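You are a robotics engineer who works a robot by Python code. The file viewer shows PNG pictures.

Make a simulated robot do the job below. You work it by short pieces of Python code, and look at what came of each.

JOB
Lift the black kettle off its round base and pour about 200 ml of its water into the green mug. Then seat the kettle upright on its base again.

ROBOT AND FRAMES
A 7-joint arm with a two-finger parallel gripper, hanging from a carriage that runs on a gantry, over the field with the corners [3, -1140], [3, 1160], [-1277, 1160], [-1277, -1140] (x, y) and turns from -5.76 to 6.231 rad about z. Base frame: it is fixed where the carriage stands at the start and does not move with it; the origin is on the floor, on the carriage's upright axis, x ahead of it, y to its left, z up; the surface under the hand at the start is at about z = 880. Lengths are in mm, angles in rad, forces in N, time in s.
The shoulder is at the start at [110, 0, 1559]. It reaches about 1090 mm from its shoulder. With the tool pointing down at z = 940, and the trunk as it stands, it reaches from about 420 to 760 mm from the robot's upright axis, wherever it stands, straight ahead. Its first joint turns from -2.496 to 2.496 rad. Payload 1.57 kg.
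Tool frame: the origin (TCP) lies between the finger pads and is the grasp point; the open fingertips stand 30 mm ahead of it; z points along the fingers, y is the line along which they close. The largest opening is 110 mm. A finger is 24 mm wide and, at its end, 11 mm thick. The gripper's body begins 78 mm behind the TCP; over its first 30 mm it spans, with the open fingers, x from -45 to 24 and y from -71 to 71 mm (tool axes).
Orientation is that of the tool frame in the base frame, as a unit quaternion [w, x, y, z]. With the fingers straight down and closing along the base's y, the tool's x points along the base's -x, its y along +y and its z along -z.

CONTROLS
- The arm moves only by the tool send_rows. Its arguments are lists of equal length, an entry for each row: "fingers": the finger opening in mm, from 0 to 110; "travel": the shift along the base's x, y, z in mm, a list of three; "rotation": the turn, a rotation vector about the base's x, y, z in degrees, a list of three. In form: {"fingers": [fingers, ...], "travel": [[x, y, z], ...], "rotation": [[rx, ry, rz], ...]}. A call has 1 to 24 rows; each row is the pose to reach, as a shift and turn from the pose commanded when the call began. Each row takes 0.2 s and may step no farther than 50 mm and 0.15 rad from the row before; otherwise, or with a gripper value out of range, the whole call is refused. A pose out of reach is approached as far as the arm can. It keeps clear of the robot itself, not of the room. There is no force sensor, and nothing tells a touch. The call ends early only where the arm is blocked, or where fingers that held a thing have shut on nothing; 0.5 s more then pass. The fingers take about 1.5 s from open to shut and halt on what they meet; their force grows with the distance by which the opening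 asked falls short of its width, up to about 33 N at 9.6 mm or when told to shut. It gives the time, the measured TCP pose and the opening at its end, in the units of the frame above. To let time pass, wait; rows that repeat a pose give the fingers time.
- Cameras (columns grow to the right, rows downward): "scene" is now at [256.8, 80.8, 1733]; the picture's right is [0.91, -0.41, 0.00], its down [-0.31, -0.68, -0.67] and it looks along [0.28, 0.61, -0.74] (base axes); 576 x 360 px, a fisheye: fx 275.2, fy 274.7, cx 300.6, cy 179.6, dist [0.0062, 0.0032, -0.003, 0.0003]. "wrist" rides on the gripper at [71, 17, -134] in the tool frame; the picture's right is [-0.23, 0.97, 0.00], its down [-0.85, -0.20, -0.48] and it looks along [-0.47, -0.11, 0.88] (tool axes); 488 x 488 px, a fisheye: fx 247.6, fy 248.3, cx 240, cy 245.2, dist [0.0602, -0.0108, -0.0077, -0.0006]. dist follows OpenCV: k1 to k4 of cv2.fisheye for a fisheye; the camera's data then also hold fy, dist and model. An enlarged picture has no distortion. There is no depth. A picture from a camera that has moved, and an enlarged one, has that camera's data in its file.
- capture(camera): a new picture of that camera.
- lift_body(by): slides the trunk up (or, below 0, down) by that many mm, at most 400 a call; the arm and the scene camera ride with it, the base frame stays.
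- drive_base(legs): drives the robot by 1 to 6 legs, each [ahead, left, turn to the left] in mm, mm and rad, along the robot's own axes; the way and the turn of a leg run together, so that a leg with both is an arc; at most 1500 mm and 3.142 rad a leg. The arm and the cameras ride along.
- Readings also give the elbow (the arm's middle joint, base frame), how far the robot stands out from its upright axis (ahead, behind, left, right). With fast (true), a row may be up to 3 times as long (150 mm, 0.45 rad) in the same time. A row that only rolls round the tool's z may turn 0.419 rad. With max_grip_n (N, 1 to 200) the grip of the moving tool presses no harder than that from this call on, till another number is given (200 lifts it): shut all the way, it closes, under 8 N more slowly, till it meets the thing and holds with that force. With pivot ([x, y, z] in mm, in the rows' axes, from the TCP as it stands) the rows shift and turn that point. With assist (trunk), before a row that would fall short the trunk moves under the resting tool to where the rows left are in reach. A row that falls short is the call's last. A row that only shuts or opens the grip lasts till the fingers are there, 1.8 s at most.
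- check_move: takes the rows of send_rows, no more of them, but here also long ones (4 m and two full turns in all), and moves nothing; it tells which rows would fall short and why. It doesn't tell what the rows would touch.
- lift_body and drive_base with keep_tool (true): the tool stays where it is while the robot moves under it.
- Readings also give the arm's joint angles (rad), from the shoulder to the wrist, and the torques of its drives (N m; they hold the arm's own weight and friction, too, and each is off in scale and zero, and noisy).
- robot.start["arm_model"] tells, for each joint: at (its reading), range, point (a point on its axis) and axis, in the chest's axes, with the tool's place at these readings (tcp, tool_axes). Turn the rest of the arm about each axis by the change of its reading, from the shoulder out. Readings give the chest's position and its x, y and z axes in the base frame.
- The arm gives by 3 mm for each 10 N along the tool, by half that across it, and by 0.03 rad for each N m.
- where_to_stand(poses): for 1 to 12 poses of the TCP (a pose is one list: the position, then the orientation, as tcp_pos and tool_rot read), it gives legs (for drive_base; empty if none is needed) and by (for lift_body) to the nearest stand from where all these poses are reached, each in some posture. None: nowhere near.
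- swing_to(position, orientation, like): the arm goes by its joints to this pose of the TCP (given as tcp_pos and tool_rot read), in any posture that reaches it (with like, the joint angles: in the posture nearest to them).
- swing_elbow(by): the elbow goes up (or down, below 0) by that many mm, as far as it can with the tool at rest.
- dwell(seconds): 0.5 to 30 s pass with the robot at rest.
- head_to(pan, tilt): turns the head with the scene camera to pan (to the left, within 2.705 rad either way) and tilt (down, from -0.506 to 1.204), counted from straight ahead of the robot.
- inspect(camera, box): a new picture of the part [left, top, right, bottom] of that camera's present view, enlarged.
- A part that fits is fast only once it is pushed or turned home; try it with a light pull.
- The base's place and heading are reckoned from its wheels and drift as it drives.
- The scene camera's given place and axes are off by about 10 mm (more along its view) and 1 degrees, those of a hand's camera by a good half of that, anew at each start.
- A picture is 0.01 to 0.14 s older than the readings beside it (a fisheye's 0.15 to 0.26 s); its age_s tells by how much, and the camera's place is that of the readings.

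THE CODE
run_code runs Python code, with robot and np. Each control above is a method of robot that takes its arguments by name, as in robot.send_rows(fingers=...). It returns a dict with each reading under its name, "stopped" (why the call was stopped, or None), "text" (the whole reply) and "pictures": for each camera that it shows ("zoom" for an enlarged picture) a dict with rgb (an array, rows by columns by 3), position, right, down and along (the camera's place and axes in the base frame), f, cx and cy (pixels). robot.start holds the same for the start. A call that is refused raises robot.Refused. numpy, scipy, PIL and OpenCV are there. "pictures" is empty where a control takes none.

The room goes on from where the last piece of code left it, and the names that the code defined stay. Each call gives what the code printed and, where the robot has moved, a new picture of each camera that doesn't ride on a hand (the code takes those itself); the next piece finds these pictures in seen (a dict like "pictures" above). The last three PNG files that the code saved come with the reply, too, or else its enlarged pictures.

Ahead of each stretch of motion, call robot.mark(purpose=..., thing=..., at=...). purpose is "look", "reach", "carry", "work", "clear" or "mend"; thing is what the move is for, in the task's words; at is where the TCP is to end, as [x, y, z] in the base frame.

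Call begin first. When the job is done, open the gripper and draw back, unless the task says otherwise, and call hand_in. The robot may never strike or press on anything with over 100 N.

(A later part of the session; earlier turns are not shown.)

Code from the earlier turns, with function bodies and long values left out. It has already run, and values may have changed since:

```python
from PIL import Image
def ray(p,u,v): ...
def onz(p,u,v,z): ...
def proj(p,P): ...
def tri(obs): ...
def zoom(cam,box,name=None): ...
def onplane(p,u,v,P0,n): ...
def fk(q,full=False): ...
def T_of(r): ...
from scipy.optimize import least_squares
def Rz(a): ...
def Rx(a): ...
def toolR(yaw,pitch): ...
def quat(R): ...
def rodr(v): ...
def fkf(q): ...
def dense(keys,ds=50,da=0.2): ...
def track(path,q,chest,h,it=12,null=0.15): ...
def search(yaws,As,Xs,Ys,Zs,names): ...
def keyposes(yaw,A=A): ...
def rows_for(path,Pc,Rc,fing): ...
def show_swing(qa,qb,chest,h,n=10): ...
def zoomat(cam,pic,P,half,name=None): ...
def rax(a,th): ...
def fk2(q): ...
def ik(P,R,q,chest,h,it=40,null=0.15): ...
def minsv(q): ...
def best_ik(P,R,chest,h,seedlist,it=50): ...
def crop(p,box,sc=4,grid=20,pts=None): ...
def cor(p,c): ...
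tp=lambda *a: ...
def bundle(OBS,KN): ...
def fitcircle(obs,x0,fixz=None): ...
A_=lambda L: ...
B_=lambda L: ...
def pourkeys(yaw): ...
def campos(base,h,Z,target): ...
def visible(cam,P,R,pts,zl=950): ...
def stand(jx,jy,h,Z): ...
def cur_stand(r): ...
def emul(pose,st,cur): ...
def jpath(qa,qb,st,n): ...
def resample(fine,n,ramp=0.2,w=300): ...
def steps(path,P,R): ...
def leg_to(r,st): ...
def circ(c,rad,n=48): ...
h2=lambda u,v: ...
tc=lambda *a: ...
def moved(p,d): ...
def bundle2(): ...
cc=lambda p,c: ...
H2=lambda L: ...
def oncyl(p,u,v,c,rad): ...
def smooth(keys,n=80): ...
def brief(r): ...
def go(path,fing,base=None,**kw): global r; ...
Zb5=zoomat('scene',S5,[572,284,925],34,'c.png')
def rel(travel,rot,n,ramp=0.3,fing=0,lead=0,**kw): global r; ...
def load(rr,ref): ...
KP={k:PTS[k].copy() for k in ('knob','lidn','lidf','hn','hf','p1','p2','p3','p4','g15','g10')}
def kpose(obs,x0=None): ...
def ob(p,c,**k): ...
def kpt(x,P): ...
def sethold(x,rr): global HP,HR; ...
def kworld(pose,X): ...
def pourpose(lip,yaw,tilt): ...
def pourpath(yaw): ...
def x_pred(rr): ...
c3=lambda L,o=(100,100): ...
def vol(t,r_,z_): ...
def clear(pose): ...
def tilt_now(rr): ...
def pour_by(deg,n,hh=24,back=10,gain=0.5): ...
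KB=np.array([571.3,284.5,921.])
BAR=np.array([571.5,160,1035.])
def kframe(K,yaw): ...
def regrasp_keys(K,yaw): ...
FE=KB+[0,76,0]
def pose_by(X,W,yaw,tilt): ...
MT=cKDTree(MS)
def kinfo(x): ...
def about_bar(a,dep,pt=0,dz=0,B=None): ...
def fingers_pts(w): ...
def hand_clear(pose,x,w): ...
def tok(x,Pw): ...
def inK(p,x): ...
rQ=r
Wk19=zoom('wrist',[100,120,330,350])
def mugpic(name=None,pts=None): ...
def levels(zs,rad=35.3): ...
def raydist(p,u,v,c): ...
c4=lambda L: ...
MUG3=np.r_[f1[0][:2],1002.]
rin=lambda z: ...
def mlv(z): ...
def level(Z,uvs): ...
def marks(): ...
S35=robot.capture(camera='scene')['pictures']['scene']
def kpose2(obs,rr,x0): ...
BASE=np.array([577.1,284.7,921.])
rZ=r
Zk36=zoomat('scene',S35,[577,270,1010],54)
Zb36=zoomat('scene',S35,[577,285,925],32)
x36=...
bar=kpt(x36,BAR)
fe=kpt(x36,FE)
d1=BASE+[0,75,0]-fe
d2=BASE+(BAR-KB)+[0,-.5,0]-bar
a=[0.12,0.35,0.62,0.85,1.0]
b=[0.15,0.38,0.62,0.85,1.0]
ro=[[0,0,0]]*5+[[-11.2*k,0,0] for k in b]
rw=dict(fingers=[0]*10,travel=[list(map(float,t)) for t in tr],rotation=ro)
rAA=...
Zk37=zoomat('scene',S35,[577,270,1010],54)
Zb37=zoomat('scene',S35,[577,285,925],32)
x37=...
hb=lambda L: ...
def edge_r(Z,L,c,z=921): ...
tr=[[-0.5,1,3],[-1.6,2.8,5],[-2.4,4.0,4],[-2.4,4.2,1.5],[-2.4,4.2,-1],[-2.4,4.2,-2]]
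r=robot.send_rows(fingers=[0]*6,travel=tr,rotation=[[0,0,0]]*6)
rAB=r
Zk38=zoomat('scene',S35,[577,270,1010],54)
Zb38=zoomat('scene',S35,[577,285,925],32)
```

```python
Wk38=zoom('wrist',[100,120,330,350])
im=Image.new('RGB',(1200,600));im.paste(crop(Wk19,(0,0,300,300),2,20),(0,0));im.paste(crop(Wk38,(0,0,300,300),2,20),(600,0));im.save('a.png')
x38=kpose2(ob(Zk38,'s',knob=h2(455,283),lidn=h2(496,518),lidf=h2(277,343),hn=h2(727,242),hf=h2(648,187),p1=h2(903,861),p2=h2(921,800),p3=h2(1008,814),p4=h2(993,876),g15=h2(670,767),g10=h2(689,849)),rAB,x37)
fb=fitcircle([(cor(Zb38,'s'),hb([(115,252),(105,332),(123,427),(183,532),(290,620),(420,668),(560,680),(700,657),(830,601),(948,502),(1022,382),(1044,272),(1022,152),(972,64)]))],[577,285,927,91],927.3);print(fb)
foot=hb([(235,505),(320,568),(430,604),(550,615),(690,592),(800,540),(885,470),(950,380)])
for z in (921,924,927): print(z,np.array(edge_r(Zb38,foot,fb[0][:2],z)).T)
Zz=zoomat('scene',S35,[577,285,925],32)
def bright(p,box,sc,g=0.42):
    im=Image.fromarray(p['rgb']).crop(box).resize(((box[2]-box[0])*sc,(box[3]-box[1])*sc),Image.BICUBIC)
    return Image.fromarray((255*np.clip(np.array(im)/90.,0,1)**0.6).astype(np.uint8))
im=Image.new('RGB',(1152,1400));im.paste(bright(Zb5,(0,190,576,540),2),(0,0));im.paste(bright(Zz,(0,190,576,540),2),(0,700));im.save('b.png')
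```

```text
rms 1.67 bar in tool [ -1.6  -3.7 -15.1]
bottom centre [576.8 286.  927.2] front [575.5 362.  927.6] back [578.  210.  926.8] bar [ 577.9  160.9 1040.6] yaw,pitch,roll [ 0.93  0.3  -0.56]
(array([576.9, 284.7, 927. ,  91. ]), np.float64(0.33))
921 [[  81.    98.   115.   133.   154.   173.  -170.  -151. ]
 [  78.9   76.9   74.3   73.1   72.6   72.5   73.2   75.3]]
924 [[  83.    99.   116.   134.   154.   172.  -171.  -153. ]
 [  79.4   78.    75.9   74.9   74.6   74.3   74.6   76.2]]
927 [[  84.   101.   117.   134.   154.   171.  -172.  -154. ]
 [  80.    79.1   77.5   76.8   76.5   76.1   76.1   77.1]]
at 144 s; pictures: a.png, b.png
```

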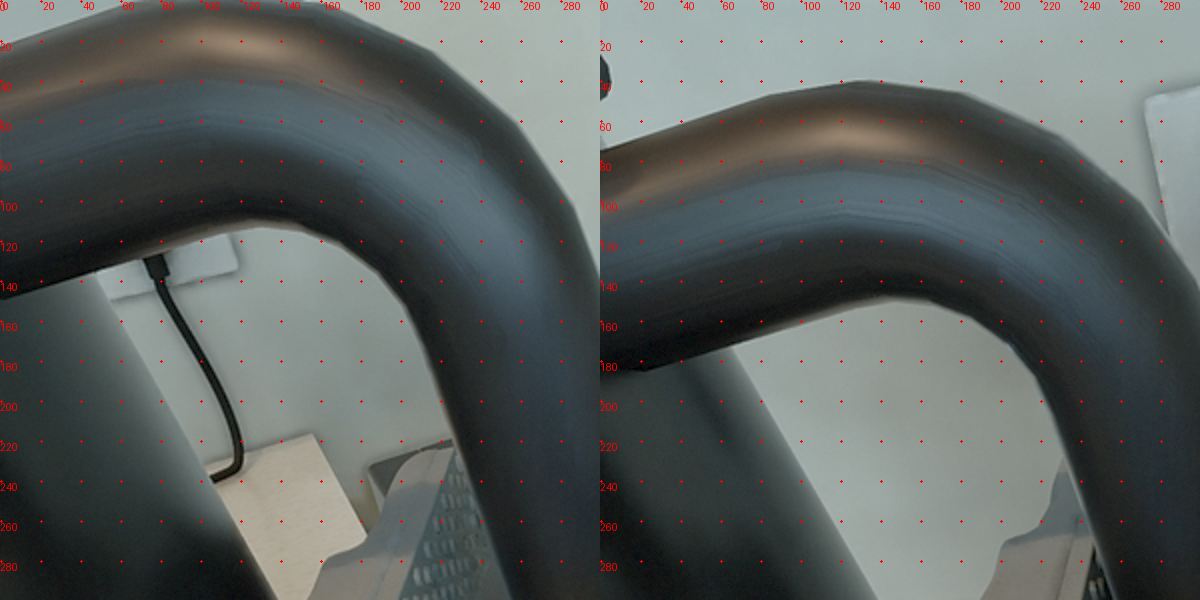

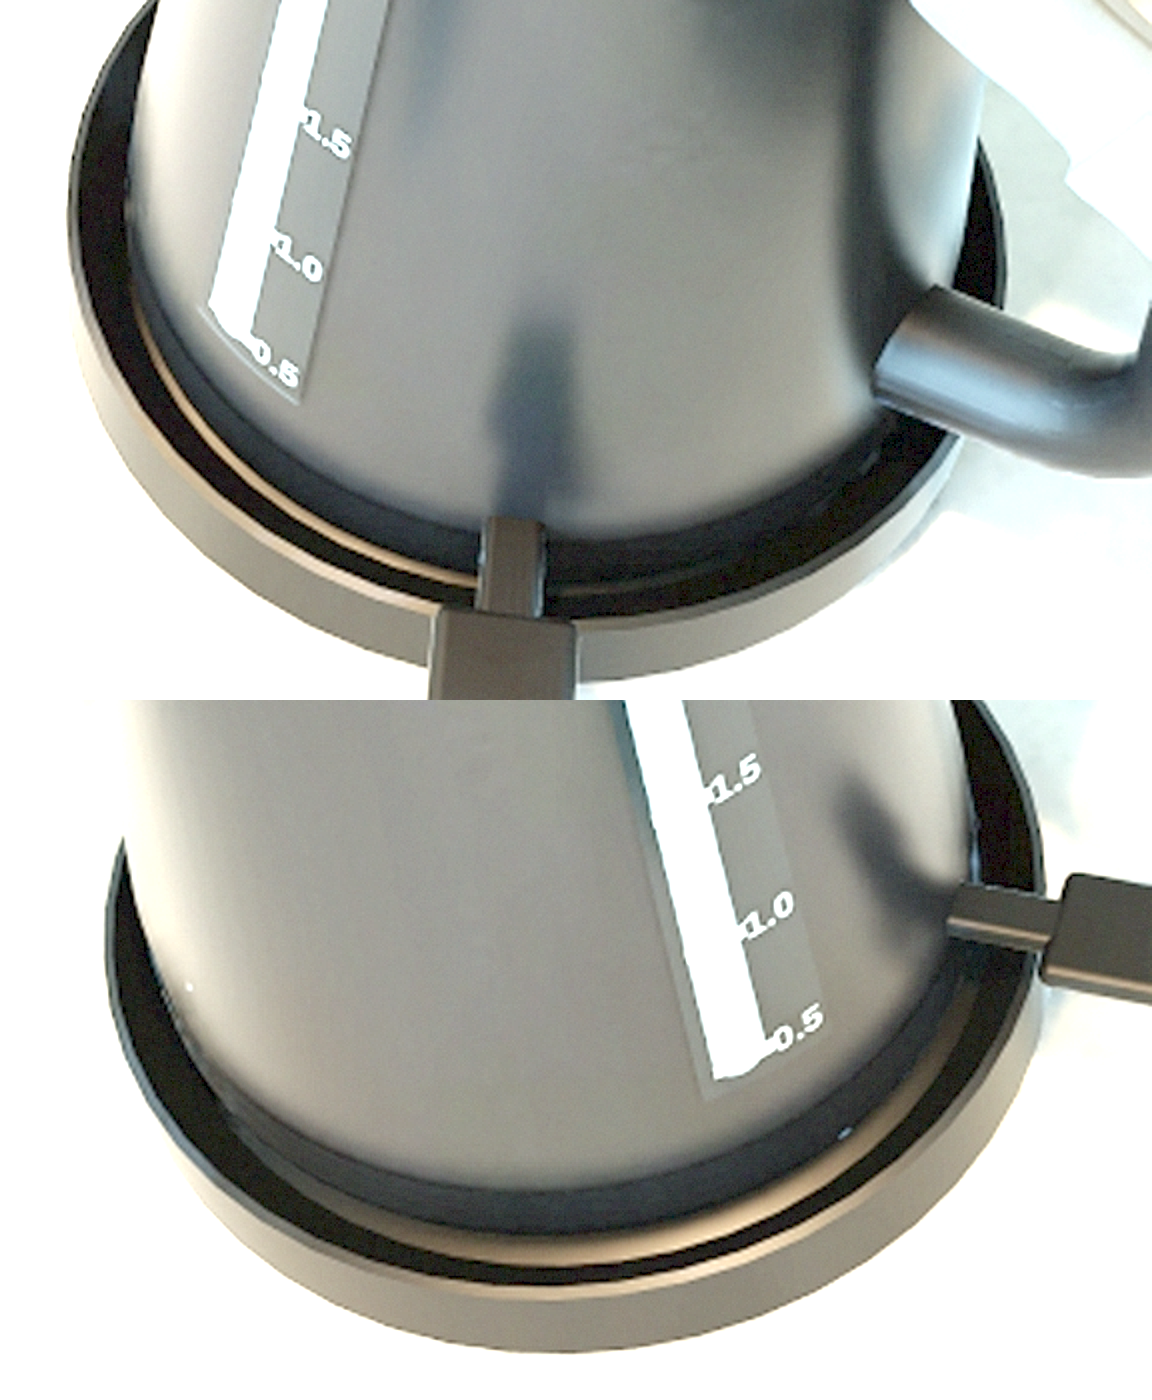

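```python
for Wx,rr,uv in ((Wk19,rQ,(130,113)),(Wk38,rAB,(140,150.5))):
    P,R=T_of(rr);print(((onplane(cor(Wx,'w'),*uv,P-15*R[:,2],R[:,2])-P)@R).round(1))
rel([0.5,1.8,6.5],[-0.2,0,0],3,0.4)
robot.mark(purpose='clear',thing='black kettle',at=[490,158,1075])
rel([0,0,0],[0,0,0],1,fing=48);rAC=r
Zk39=zoomat('scene',S35,[577,270,1010],54);crop(Zk39,(0,0,576,576),2,40).save('a.png')
Zb39=zoomat('scene',S35,[577,285,925],32);crop(Zb39,(0,150,576,576),2,40).save('b.png')
Wk39=zoom('wrist',[100,120,330,350],'c.png')
```

```text
[ 57.7 -26.7 -15. ]
[ 50.2 -27.1 -15. ]
t 144.7 tcp [ 592.   159.5 1043.9] yaw/pitch/roll [-89.5   -0.34   3.08] w 22.7 stopped None
  u [ 0.51  0.26 -0.4  -0.01  0.44 -0.48  0.48] tau [-2.7, 11.77, -6.62, -0.8, 1.84, -2.37, 0.48] chest [-141.4, 623.9, 1383.8] [-139.5, 625.1, -0.1]
t 146.4 tcp [ 590.6  162.8 1040.5] yaw/pitch/roll [-89.51  -0.02   3.56] w 47.5 stopped None
  u [ 0.51  0.26 -0.4  -0.01  0.44 -0.48  0.48] tau [-1.07, 15.79, -4.66, 5.2, 1.79, 0.12, -0.39] chest [-140.9, 624.4, 1383.5] [-139.5, 625.1, -0.1]
at 146 s; pictures: scene, a.png, b.png, c.png
```

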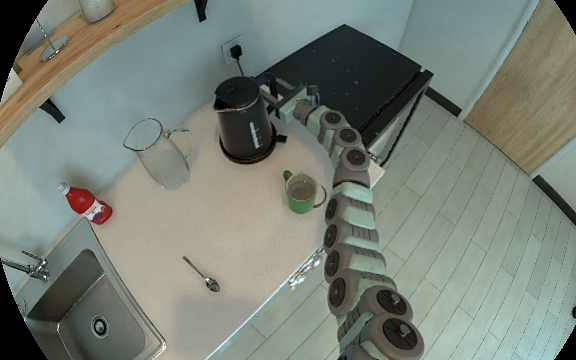

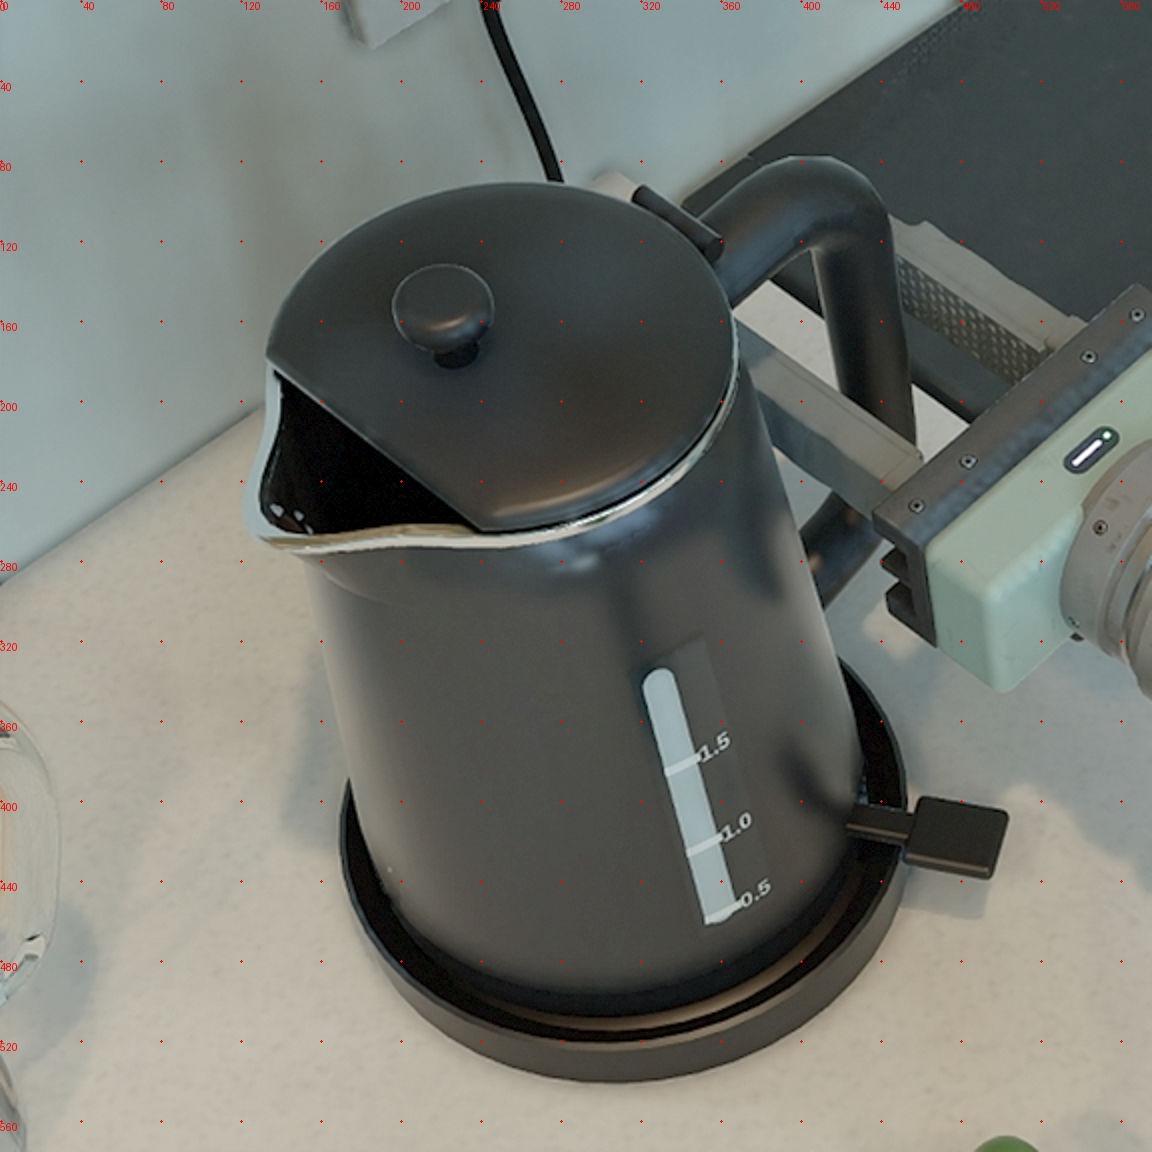

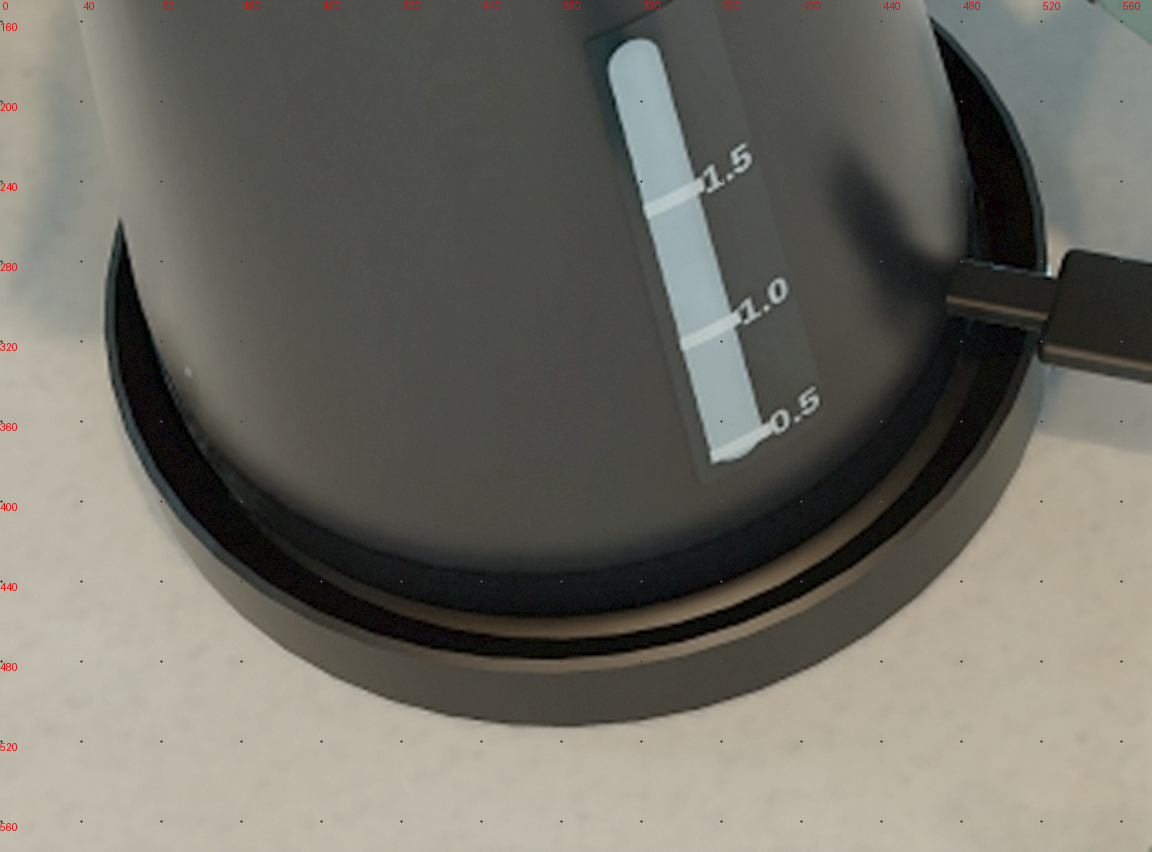

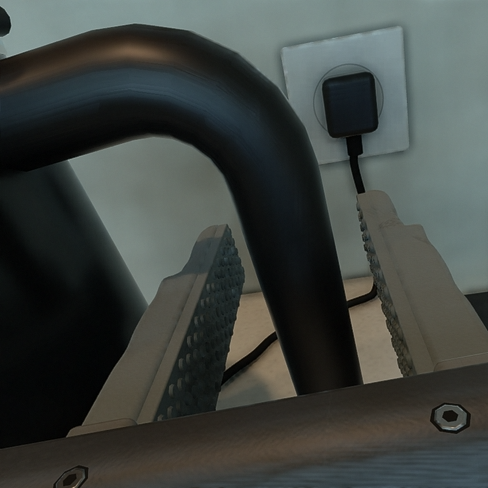

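```python
for Wx,rr,uv in ((Wk19,rQ,(130,113)),(Wk39,rAC,(150,135.5))):
    P,R=T_of(rr);print(onplane(cor(Wx,'w'),*uv,P-14*R[:,2],R[:,2]).round(1))
o39=ob(Zk39,'s',knob=h2(442,295),lidn=h2(484,531),lidf=h2(266,356),hn=h2(716,249),hf=h2(638,193),p1=h2(902,860),p2=h2(919,798),p3=h2(1008,812),p4=h2(992,875),g15=h2(665,774),g10=h2(687,854))
def f(x): return np.concatenate([(proj(p,kpt(np.r_[x[:2],0,x[2:]],KP[n]))[0]-[u,v]) for p,n,u,v in o39])
so=least_squares(f,np.zeros(5),x_scale=[1,1,.005,.005,.005]);x39=np.r_[so.x[:2],0,so.x[2:]];print(np.std(so.fun));kinfo(x39)
P,R=T_of(r);CZ=cur_stand(r)
keys=[(P,R),(P+[-55,-1.5,8],R),(P+[-115,-25,75],toolR(-90,-5))]
path=resample(smooth(keys),11,0.3);print([hand_clear(p,x39,48) for p in path])
q3,e3,p3=track(path,np.array(r['joint angles']),*CZ,it=15,null=0.03)
mc=[round(MT.query(p)[0].min()) for p in p3];print(mc,p3[:,:,2].min(1).round())
if min(mc)>80: go(path,[48]*7+[58,70,80,80])
rEnd=r
SE=robot.capture(camera='scene')['pictures']['scene']
ZE=zoomat('scene',SE,[480,330,960],95,'a.png');WE=zoom('wrist',[40,150,320,430],'b.png');ZmE=zoomat('scene',SE,MUG3-[0,0,30],36,'c.png')
```

```text
[ 344.6   94.2 1076.3]
[ 576.4  190.  1093.4]
1.879876636465917
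bottom centre [578.3 284.7 919.8] front [577.3 360.7 919. ] back [579.3 208.7 920.7] bar [ 580.6  161.6 1035.3] yaw,pitch,roll [ 0.73 -0.66  0.24]
[(10, 16), (10, 16), (10, 17), (12, 22), (21, 27), (33, 36), (42, 47), (51, 59), (59, 67), (63, 72), (64, 74)]
[90, 93, 99, 108, 119, 130, 142, 154, 160, 163, 164] [1041. 1041. 1042. 1036. 1032. 1033. 1038. 1044. 1049. 1052. 1052.]
t 148.9 tcp [ 475.5  137.7 1114.2] yaw/pitch/roll [-89.92  -4.62  -0.08] w 80.0 stopped None
  u [ 0.53  0.15 -0.31  0.37  0.36 -0.67  0.67] tau [-0.32, 14.48, -3.53, 5.05, 2.06, 0.67, -0.39] chest [-140.8, 624.3, 1383.5] [-139.5, 625.1, -0.1]
at 149 s; pictures: scene, a.png, b.png, c.png
```

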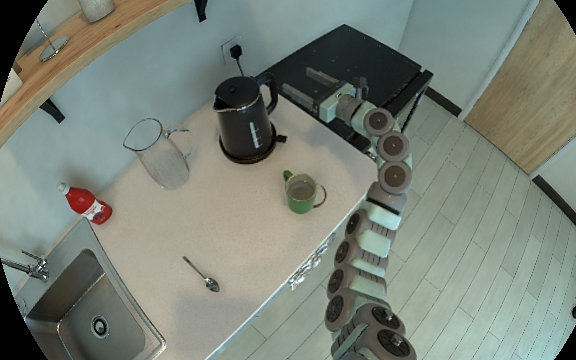

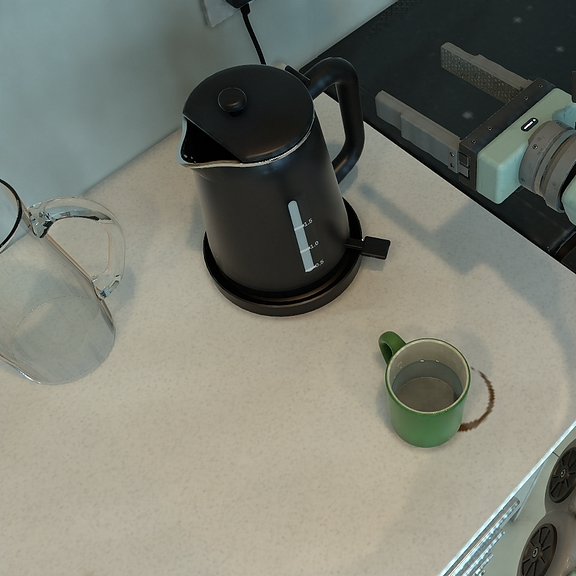

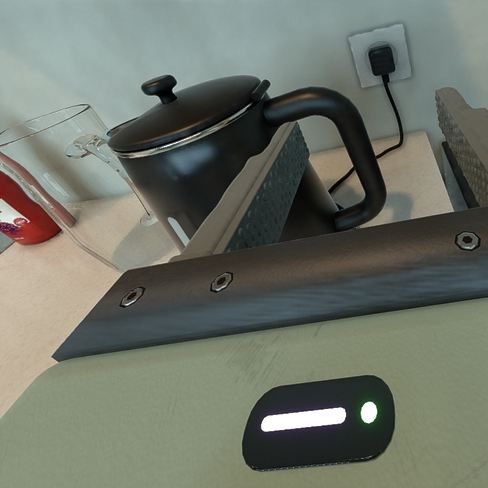

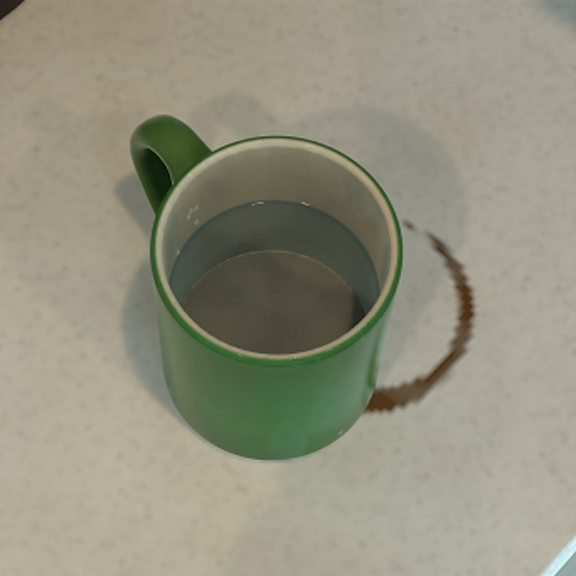

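```python
cE=cor(ZmE,'s')
fr=fitcircle([(cE,[(275,136),(335,151),(383,193),(403,250),(390,310),(345,353),(280,368),(215,352),(168,310),(150,250),(170,190),(215,151)])],[314,325,1002,40],1002.1);print(fr)
zs=[oncyl(cE,u,v,fr[0],35.0)[2] for u,v in [(272,201),(225,211),(190,240),(320,209),(360,243)]];print(np.round(zs,1),mlv(np.mean(zs)))
```

```text
(array([ 312.4,  326.1, 1002. ,   40.2]), np.float64(0.38))
[967.2 968.  966.6 968.3 965.5] 193.89187495358337
at 149 s; pictures: none, as the robot has not moved
```

Request:
hand_in()

```text
Handed in.
```

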